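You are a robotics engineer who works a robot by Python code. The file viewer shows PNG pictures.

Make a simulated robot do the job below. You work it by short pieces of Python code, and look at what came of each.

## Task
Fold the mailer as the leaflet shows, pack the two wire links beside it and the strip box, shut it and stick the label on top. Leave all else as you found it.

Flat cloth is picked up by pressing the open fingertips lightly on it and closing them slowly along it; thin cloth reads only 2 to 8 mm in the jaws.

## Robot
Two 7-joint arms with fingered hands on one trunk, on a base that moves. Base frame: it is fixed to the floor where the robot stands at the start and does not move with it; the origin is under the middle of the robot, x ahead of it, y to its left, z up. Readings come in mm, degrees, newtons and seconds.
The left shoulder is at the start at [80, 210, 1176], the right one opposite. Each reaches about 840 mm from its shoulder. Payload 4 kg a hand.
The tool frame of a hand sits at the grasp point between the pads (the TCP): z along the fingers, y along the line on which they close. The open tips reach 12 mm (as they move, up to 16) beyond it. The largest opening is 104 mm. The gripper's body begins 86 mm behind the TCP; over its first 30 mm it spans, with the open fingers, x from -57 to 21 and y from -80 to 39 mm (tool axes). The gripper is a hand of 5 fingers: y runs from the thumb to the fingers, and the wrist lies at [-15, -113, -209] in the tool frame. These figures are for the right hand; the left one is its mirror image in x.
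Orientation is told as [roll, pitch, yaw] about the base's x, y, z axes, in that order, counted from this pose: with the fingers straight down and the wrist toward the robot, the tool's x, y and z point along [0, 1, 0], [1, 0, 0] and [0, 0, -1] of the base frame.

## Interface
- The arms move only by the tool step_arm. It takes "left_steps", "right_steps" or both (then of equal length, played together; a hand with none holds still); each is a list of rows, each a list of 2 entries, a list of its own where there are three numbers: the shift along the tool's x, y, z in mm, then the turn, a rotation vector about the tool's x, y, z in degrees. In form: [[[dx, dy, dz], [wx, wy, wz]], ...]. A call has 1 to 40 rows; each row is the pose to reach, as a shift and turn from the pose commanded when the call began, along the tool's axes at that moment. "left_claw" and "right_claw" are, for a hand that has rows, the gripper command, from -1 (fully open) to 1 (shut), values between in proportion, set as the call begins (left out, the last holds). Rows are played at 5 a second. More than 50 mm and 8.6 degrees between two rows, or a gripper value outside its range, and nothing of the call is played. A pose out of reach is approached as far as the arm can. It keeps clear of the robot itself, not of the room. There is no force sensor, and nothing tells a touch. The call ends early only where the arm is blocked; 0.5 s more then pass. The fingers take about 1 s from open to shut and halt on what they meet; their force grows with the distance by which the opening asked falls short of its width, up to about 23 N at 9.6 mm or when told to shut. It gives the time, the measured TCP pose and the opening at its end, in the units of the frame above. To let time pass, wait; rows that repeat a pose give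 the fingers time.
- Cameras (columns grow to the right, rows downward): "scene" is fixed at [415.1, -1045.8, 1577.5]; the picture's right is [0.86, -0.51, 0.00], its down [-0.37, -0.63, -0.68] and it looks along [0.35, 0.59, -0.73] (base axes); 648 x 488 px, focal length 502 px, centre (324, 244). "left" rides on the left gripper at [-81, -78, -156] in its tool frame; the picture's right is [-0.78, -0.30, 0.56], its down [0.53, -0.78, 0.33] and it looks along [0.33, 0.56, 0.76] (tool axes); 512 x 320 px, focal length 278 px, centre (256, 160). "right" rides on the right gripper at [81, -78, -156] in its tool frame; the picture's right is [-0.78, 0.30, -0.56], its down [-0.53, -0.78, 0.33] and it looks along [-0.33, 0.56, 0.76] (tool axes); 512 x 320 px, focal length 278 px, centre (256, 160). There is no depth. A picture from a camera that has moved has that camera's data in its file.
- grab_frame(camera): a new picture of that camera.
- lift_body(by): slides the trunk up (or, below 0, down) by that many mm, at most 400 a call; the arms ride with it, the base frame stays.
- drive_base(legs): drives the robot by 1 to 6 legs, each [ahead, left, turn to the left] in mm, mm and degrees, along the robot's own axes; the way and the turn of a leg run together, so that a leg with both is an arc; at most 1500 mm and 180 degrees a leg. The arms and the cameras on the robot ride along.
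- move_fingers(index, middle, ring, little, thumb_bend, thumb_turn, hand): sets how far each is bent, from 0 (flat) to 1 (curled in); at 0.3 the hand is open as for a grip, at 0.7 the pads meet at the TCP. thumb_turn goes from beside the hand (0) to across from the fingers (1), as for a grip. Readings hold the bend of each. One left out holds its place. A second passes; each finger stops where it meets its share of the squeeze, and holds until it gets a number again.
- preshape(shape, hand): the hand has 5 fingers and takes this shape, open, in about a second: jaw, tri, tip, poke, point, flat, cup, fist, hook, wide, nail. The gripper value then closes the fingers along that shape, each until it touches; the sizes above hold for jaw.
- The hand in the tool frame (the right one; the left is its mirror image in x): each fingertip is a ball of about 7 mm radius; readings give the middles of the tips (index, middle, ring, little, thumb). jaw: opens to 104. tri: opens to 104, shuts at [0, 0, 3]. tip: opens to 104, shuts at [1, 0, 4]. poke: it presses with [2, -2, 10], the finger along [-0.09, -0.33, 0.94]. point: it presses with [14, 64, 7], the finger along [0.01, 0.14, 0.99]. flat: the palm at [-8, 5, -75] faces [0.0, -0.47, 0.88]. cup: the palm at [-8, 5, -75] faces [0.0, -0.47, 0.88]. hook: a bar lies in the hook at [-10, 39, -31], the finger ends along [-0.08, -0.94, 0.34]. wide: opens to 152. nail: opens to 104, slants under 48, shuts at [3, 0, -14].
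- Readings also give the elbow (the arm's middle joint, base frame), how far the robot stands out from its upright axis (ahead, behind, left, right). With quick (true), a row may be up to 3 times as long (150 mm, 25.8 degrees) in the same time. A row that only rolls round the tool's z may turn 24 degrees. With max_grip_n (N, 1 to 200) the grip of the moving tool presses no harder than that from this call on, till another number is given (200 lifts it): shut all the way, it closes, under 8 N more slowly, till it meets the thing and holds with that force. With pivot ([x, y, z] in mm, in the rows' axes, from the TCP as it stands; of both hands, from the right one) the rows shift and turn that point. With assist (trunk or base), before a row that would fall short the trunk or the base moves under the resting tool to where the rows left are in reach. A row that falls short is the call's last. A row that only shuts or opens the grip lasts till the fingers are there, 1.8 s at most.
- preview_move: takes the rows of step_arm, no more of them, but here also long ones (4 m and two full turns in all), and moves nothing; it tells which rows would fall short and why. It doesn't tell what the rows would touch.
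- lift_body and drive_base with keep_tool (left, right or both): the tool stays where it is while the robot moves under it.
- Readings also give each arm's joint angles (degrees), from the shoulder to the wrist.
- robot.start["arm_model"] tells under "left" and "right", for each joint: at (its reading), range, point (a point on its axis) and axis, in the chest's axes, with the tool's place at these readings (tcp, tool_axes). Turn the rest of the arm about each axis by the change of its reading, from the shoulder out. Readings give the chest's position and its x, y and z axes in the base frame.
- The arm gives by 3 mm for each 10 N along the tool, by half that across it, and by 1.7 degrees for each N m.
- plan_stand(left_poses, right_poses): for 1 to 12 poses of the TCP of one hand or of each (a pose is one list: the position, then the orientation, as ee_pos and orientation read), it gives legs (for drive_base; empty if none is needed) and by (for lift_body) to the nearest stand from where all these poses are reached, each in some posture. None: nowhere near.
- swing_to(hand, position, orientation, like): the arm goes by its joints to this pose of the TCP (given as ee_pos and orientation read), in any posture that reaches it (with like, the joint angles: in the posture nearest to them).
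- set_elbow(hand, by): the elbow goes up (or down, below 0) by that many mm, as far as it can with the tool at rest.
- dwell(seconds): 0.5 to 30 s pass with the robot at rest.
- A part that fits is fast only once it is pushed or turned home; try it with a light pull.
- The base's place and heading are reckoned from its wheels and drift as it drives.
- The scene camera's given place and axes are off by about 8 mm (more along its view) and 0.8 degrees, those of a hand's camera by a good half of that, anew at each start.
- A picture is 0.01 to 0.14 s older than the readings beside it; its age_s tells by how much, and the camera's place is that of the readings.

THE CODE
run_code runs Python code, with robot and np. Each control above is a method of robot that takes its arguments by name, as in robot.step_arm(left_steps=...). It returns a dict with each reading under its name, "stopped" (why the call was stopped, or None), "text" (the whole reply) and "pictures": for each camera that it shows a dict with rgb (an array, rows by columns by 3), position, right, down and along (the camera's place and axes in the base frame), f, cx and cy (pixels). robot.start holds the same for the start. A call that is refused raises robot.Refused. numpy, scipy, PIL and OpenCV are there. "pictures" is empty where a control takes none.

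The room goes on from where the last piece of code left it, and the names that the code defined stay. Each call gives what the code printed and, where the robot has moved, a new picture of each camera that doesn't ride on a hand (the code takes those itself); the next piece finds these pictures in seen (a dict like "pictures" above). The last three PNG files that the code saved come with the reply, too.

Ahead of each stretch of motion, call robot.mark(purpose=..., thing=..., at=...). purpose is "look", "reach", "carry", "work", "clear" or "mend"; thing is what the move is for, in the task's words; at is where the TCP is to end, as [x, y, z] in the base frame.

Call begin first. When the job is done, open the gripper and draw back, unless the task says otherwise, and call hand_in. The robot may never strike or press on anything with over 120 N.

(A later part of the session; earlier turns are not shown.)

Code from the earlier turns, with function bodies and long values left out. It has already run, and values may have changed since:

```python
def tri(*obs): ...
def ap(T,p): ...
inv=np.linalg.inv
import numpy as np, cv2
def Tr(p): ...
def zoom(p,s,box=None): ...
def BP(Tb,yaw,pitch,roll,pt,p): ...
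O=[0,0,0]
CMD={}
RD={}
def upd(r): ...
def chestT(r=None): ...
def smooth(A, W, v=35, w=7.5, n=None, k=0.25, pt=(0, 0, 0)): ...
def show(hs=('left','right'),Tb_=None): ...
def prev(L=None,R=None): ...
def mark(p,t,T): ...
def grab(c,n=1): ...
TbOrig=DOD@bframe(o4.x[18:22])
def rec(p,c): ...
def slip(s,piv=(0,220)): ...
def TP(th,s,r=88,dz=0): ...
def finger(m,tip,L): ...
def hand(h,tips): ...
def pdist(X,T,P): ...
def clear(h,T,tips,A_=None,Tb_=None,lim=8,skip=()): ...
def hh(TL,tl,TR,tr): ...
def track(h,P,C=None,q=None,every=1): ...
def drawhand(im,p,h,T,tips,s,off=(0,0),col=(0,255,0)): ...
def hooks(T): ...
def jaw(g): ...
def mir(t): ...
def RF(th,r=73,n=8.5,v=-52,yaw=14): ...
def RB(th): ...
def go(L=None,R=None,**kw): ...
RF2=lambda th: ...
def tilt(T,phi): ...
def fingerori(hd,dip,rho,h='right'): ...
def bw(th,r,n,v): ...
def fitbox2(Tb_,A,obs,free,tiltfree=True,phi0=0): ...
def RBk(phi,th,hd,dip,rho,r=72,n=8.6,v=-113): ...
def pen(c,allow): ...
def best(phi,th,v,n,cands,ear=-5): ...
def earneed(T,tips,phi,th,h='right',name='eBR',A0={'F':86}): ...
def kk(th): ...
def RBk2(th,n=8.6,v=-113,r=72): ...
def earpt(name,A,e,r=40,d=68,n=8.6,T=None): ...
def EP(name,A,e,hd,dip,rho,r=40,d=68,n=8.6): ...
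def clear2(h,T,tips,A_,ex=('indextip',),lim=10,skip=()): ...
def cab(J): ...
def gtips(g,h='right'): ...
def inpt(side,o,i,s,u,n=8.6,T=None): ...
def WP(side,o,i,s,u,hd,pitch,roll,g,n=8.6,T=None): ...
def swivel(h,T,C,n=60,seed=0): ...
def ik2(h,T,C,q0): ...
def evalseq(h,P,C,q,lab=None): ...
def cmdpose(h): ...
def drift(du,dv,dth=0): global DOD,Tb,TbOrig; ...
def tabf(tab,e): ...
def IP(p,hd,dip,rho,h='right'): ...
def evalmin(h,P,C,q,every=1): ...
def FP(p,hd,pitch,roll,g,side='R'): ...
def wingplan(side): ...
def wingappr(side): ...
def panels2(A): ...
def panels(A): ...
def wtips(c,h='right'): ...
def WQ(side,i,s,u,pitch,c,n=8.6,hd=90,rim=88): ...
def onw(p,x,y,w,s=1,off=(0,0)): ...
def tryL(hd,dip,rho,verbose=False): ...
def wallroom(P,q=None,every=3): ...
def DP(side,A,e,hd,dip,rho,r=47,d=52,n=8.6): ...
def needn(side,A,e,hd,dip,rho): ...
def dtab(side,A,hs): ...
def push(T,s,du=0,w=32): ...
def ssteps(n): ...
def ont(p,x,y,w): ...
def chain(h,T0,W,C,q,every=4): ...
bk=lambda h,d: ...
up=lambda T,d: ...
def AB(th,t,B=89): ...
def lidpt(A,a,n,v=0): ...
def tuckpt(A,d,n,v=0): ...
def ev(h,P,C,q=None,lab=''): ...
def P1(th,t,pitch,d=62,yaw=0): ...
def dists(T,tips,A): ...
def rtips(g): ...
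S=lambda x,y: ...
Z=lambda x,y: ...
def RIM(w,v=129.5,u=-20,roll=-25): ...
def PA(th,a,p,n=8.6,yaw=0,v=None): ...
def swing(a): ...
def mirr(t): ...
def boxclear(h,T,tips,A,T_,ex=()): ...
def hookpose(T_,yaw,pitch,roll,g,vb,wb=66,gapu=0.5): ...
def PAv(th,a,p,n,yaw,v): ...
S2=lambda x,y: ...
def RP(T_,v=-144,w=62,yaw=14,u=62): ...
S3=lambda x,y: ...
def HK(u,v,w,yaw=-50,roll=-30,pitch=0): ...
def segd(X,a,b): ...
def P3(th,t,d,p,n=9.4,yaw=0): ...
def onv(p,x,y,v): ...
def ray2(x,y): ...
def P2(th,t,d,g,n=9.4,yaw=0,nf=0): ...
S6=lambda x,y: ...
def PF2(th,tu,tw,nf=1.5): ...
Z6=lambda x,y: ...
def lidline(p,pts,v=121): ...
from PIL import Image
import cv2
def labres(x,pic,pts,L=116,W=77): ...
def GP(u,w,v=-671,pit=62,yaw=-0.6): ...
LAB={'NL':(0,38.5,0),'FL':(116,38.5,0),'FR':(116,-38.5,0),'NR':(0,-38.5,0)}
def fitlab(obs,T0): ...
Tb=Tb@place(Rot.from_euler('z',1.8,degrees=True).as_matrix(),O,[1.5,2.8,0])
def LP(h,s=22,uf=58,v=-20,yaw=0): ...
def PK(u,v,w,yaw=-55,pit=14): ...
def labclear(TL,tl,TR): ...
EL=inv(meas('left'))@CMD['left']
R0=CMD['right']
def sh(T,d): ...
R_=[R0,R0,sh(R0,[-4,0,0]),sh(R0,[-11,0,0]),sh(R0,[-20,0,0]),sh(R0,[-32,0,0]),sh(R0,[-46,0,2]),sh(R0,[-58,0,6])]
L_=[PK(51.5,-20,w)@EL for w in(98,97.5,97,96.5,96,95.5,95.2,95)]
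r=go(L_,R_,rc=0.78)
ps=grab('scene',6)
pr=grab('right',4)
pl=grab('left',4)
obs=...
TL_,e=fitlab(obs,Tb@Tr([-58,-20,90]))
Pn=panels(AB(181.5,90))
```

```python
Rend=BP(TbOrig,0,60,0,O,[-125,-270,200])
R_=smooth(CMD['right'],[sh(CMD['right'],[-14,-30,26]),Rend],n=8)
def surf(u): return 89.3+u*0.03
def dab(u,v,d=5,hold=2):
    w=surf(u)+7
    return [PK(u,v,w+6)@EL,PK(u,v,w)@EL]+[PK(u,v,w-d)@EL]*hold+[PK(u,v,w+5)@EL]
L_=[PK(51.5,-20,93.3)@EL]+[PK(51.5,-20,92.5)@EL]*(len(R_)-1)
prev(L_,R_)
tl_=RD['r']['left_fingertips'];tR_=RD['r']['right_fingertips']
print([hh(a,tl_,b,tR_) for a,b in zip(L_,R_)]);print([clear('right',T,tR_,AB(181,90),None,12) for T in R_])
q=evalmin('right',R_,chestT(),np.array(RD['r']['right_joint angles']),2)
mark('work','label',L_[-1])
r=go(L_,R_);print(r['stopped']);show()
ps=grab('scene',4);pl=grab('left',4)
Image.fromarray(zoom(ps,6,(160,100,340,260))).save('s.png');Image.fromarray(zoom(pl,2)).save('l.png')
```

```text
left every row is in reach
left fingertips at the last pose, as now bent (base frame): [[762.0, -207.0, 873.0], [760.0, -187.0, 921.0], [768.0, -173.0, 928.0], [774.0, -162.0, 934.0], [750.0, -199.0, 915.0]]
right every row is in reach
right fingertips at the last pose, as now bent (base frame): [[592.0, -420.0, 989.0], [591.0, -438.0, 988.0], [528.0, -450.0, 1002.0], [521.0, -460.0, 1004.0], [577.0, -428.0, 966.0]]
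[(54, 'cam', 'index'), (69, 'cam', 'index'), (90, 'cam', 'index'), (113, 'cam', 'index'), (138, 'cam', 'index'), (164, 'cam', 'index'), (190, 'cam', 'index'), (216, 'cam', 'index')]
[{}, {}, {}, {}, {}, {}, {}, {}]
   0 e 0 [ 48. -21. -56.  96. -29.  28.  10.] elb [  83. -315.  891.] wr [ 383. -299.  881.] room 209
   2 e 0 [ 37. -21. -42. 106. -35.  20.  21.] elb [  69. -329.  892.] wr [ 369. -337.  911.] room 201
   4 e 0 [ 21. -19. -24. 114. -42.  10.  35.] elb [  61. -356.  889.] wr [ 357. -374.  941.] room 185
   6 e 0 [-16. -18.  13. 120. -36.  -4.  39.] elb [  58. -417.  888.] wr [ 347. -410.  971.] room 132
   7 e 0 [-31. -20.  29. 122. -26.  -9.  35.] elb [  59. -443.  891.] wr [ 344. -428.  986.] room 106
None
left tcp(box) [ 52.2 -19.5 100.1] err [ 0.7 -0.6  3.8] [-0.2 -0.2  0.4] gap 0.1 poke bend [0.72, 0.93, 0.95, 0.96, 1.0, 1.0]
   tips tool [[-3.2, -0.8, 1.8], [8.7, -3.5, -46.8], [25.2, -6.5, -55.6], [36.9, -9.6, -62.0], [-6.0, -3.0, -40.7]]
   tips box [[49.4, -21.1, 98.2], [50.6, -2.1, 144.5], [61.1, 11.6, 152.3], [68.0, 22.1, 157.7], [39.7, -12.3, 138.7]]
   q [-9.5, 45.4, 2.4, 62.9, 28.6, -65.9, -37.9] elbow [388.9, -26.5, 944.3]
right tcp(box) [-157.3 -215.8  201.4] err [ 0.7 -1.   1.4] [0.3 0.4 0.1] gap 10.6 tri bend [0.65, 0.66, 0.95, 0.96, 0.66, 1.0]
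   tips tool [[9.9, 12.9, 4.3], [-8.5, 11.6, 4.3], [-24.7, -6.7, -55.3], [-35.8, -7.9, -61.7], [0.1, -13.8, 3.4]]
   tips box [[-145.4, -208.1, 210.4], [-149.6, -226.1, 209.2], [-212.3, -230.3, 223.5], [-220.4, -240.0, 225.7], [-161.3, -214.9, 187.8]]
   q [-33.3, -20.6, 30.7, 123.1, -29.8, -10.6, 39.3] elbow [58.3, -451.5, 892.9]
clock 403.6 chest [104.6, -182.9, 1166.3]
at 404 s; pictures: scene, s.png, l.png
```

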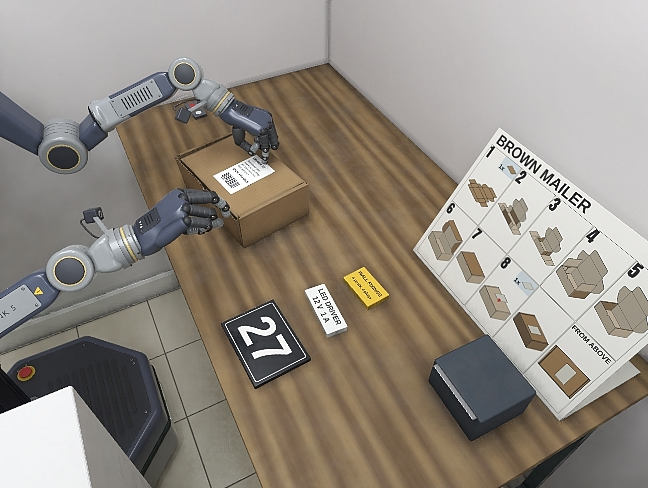

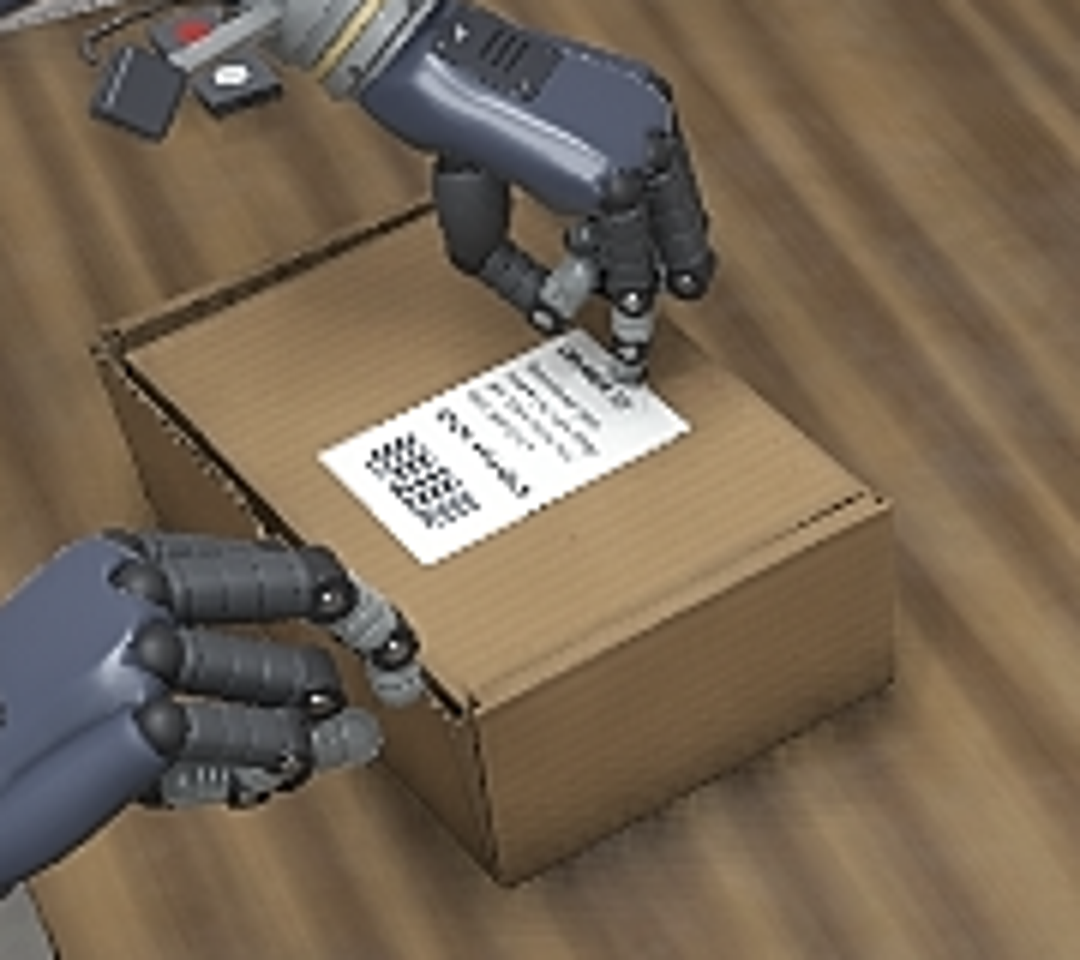

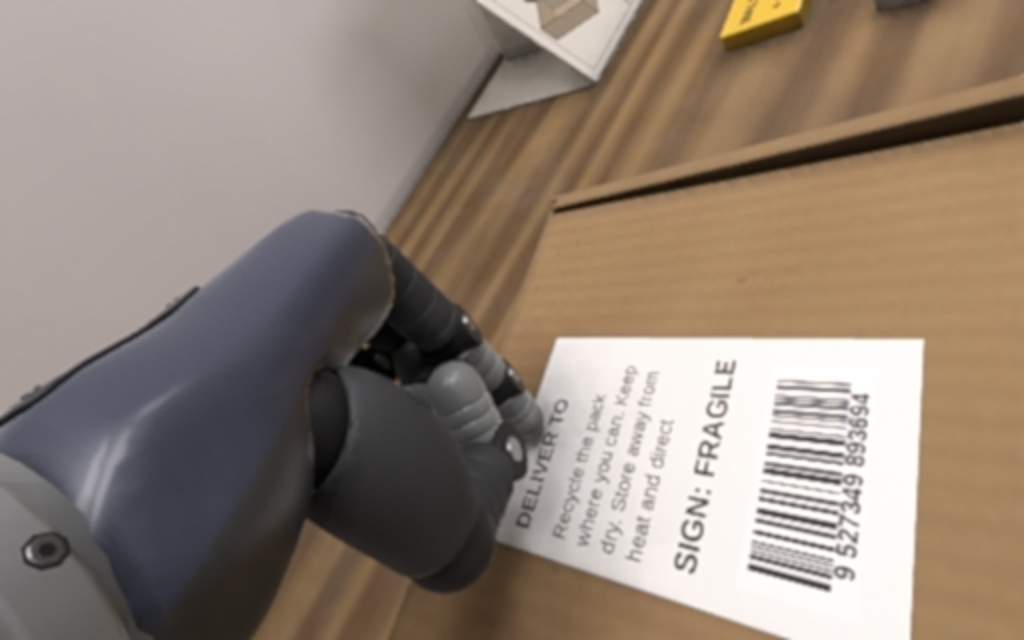

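```python
L_=[PK(51,-19,surf(51)+13)@EL]
for (u,v) in[(44,7),(44,-45),(0,-19),(-44,-45),(-44,7)]:
    w=surf(u)+7
    L_+=[PK(u,v,w+9)@EL,PK(u,v,w+1.5)@EL,PK(u,v,w-4)@EL,PK(u,v,w-4)@EL,PK(u,v,w+7)@EL]
prev(L_,None)
print(min(hh(a,tl_,CMD['right'],tR_) for a in L_))
mark('work','label',L_[-1])
r=go(L_[:-1],None);print(r['stopped']);show(('left',))
pl_d=grab('left',3)
Lend=BP(TbOrig,-30,25,0,O,[-90,170,210])
L2=[L_[-1]]+smooth(L_[-1],[PK(-52,30,150),Lend],v=40)
prev(L2,None)
mark('clear','label',Lend)
r=go(L2,[CMD['right']],rc=-1,max_grip_n=200);print(r['stopped']);show()
ps=grab('scene',8);pl=grab('left',4);pr=grab('right',4)
Image.fromarray(zoom(ps,6,(160,100,340,260))).save('s.png');Image.fromarray(zoom(pl,2)).save('l.png');Image.fromarray(zoom(pr,2)).save('r.png')
```

```text
left every row is in reach
left fingertips at the last pose, as now bent (base frame): [[663.0, -193.0, 884.0], [661.0, -174.0, 930.0], [670.0, -159.0, 937.0], [676.0, -149.0, 944.0], [652.0, -186.0, 925.0]]
(130, 'cam', 'cam')
None
left tcp(box) [-42.8   6.9  96. ] err [ 1.2 -1.1  1.2] [-0.1  0.1  0.4] gap 0.1 poke bend [0.71, 0.93, 0.95, 0.96, 1.0, 1.0]
   tips tool [[-2.7, 0.8, 2.9], [8.7, -3.5, -46.8], [25.2, -6.5, -55.6], [36.9, -9.6, -62.0], [-6.0, -3.0, -40.7]]
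   tips box [[-44.2, 4.1, 93.4], [-44.3, 24.2, 140.5], [-33.7, 37.8, 148.2], [-26.8, 48.3, 153.6], [-55.2, 14.1, 134.7]]
   q [-10.0, 28.1, 1.1, 89.9, 27.0, -74.0, -31.6] elbow [314.5, -8.9, 892.0]
clock 409.5 chest [104.6, -182.6, 1166.4]
left every row is in reach
left fingertips at the last pose, as now bent (base frame): [[643.0, 6.0, 988.0], [629.0, 30.0, 1031.0], [632.0, 46.0, 1037.0], [635.0, 59.0, 1042.0], [623.0, 15.0, 1026.0]]
None
left tcp(box) [-38.3 209.3 209.8] err [-0.5 -0.6 -0.2] [-0.2  0.   0. ] gap 0.1 poke bend [0.71, 0.93, 0.95, 0.96, 1.0, 1.0]
   tips tool [[-2.7, 0.8, 2.9], [8.7, -3.5, -46.8], [25.2, -6.5, -55.6], [36.9, -9.6, -62.0], [-6.0, -3.0, -40.7]]
   tips box [[-38.6, 206.0, 207.5], [-49.8, 231.1, 250.7], [-43.8, 247.8, 257.3], [-40.2, 260.2, 261.8], [-57.2, 218.0, 245.4]]
   q [9.8, 29.9, 16.7, 109.1, 40.2, -94.2, -37.4] elbow [329.2, 27.4, 899.4]
right tcp(box) [-157.6 -214.4  201.4] err [0.5 0.4 1.4] [0.2 0.4 0.1] gap 98.0 tri bend [0.3, 0.3, 0.95, 0.96, 0.34, 0.97]
   tips tool [[9.1, 58.7, 3.5], [-7.8, 59.3, 3.8], [-24.7, -6.7, -55.3], [-35.8, -7.9, -61.7], [0.1, -59.8, 1.0]]
   tips box [[-123.7, -212.0, 250.3], [-126.4, -228.6, 250.6], [-212.5, -228.8, 223.5], [-220.6, -238.5, 225.7], [-186.3, -208.5, 149.3]]
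   q [-33.5, -20.5, 30.7, 123.3, -29.7, -10.9, 39.2] elbow [57.5, -452.5, 891.5]
clock 411.5 chest [104.8, -182.4, 1165.8]
at 412 s; pictures: scene, s.png, l.png, r.png
```

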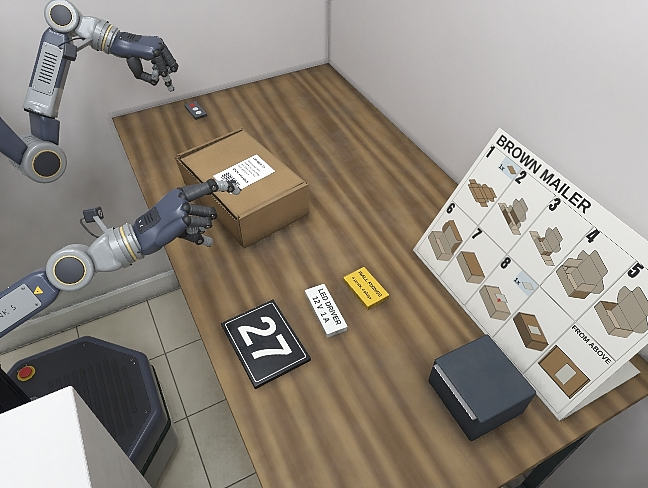

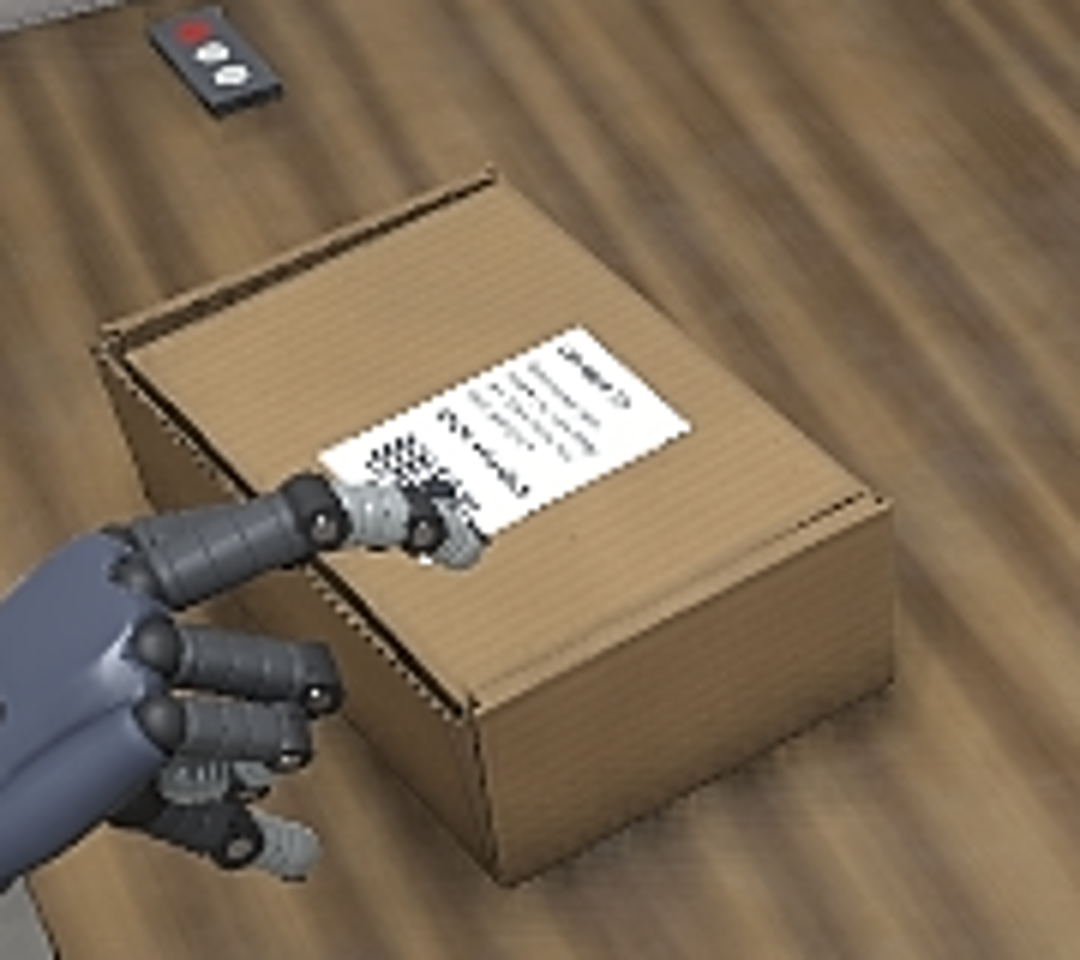

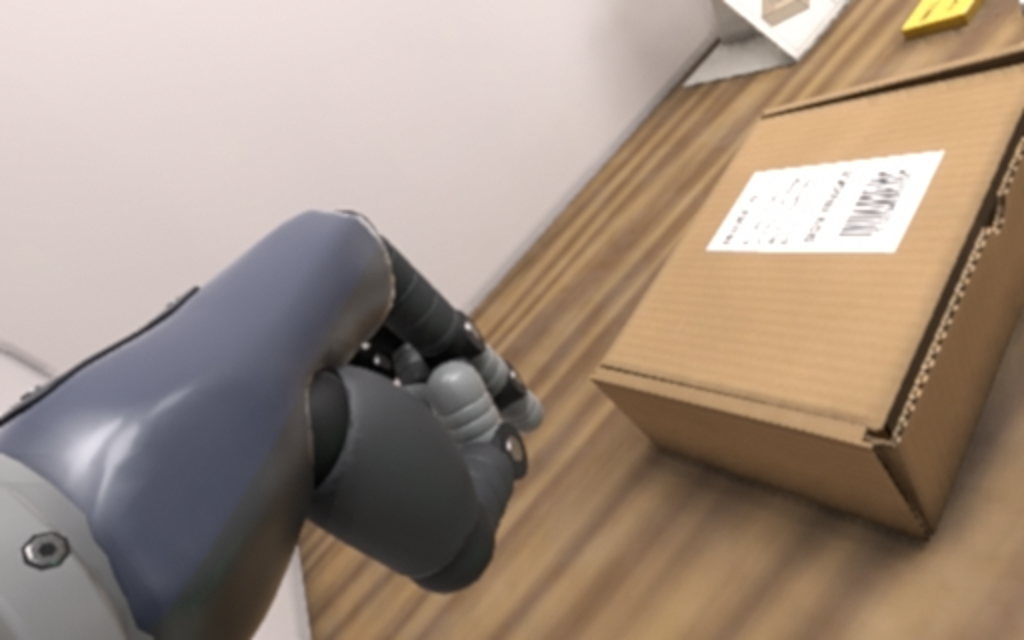

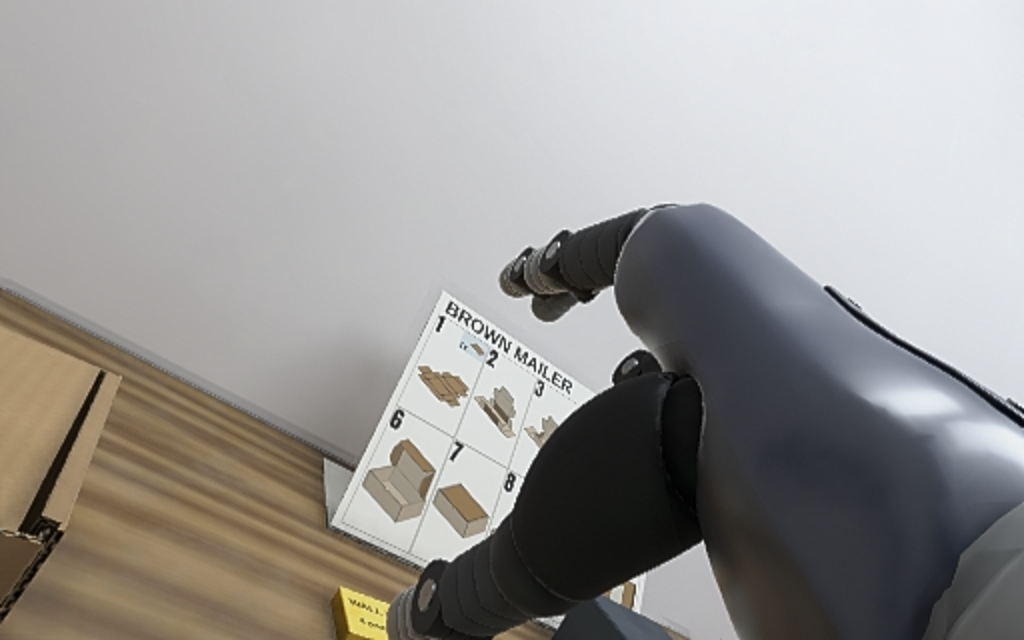

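```python
mark('clear','mailer',CMD['left'])
r=robot.preshape(shape='jaw',hand='left');upd(r);print(r['left_finger_gap'],r['right_finger_gap'])
ps=grab('scene',6)
p0=robot.start['pictures']['scene']
a=cv2.resize(np.asarray(p0['rgb']).astype(np.uint8),None,fx=1.5,fy=1.5,interpolation=cv2.INTER_CUBIC)
b=cv2.resize(np.asarray(ps['rgb']).astype(np.uint8),None,fx=1.5,fy=1.5,interpolation=cv2.INTER_CUBIC)
Image.fromarray(np.hstack([a,b])).save('s.png')
Image.fromarray(cv2.resize(((a.astype(float)+b)/2).astype(np.uint8),None,fx=1.3,fy=1.3)).save('l.png')
```

```text
95.9 98.0
at 413 s; pictures: scene, s.png, l.png
```

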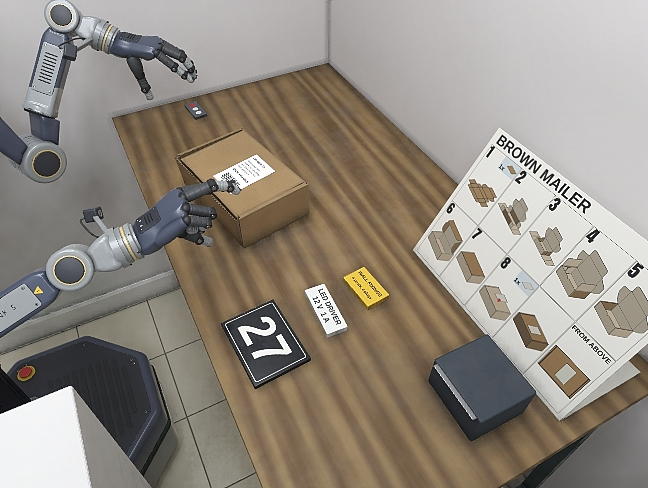

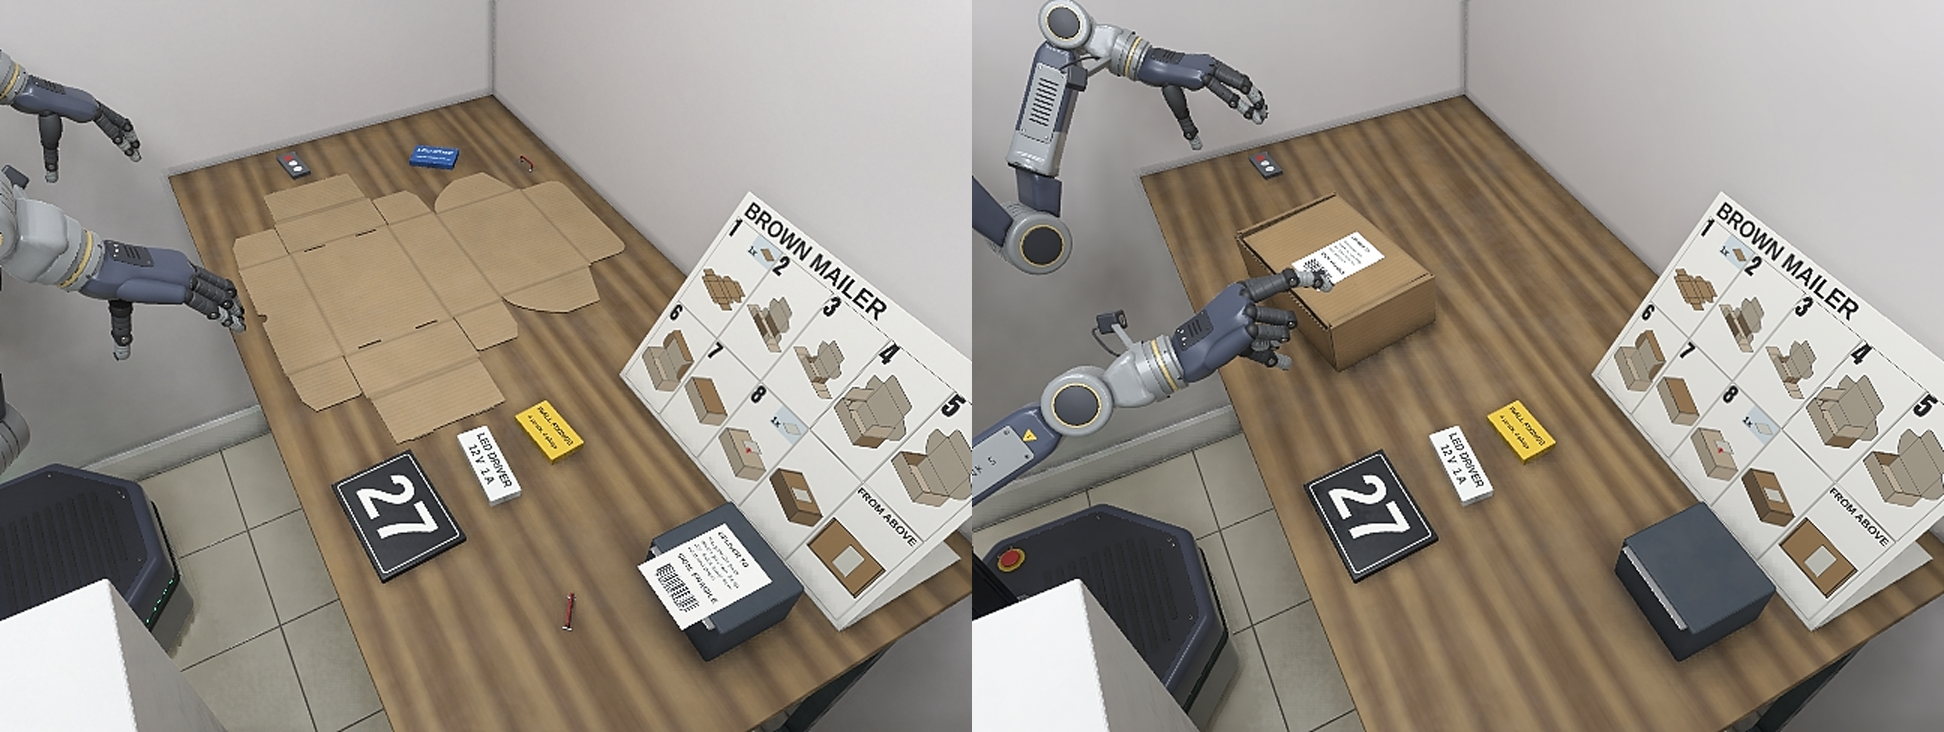

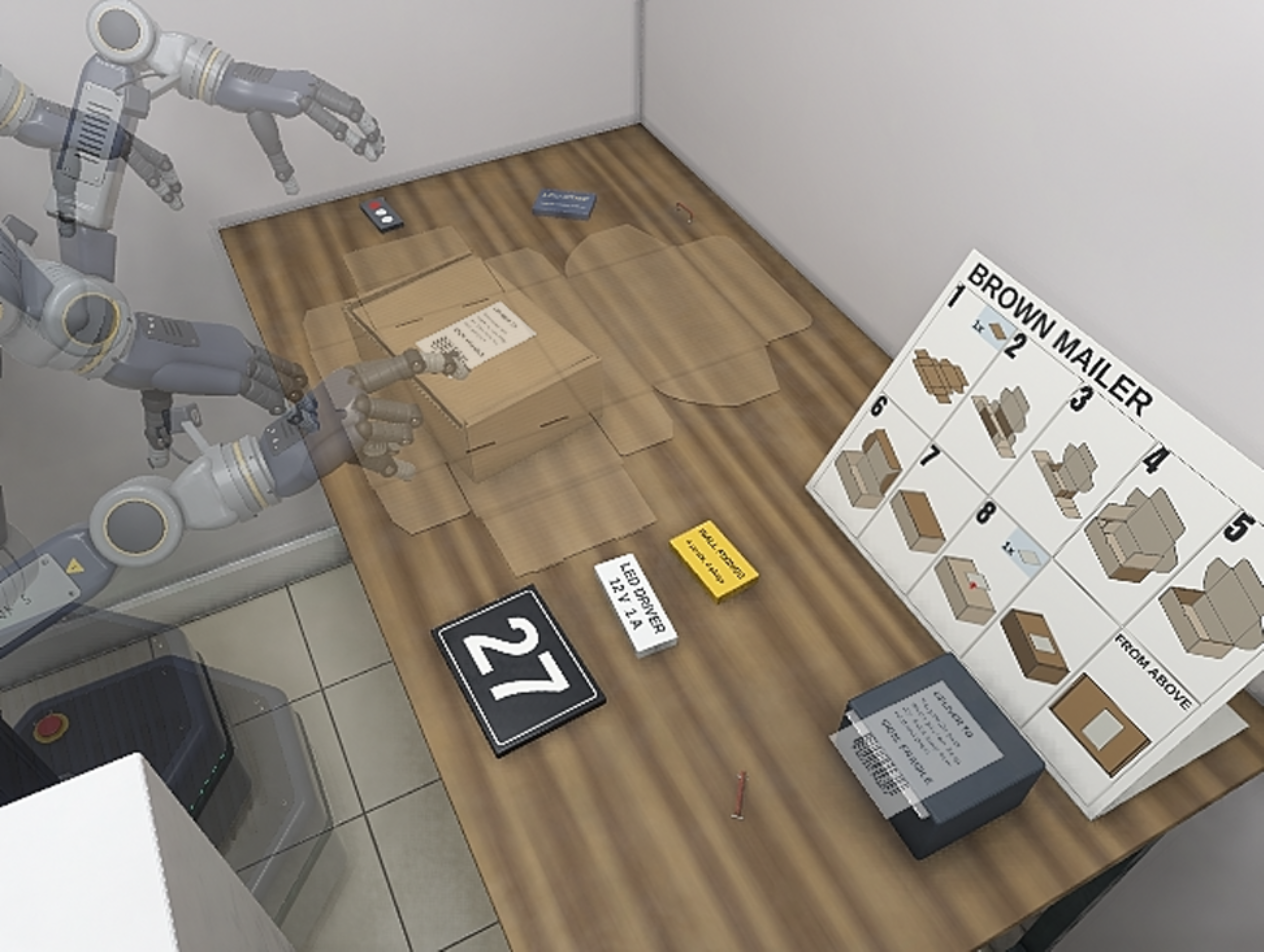

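Request:
hand_in()

```text
Handed in.
```

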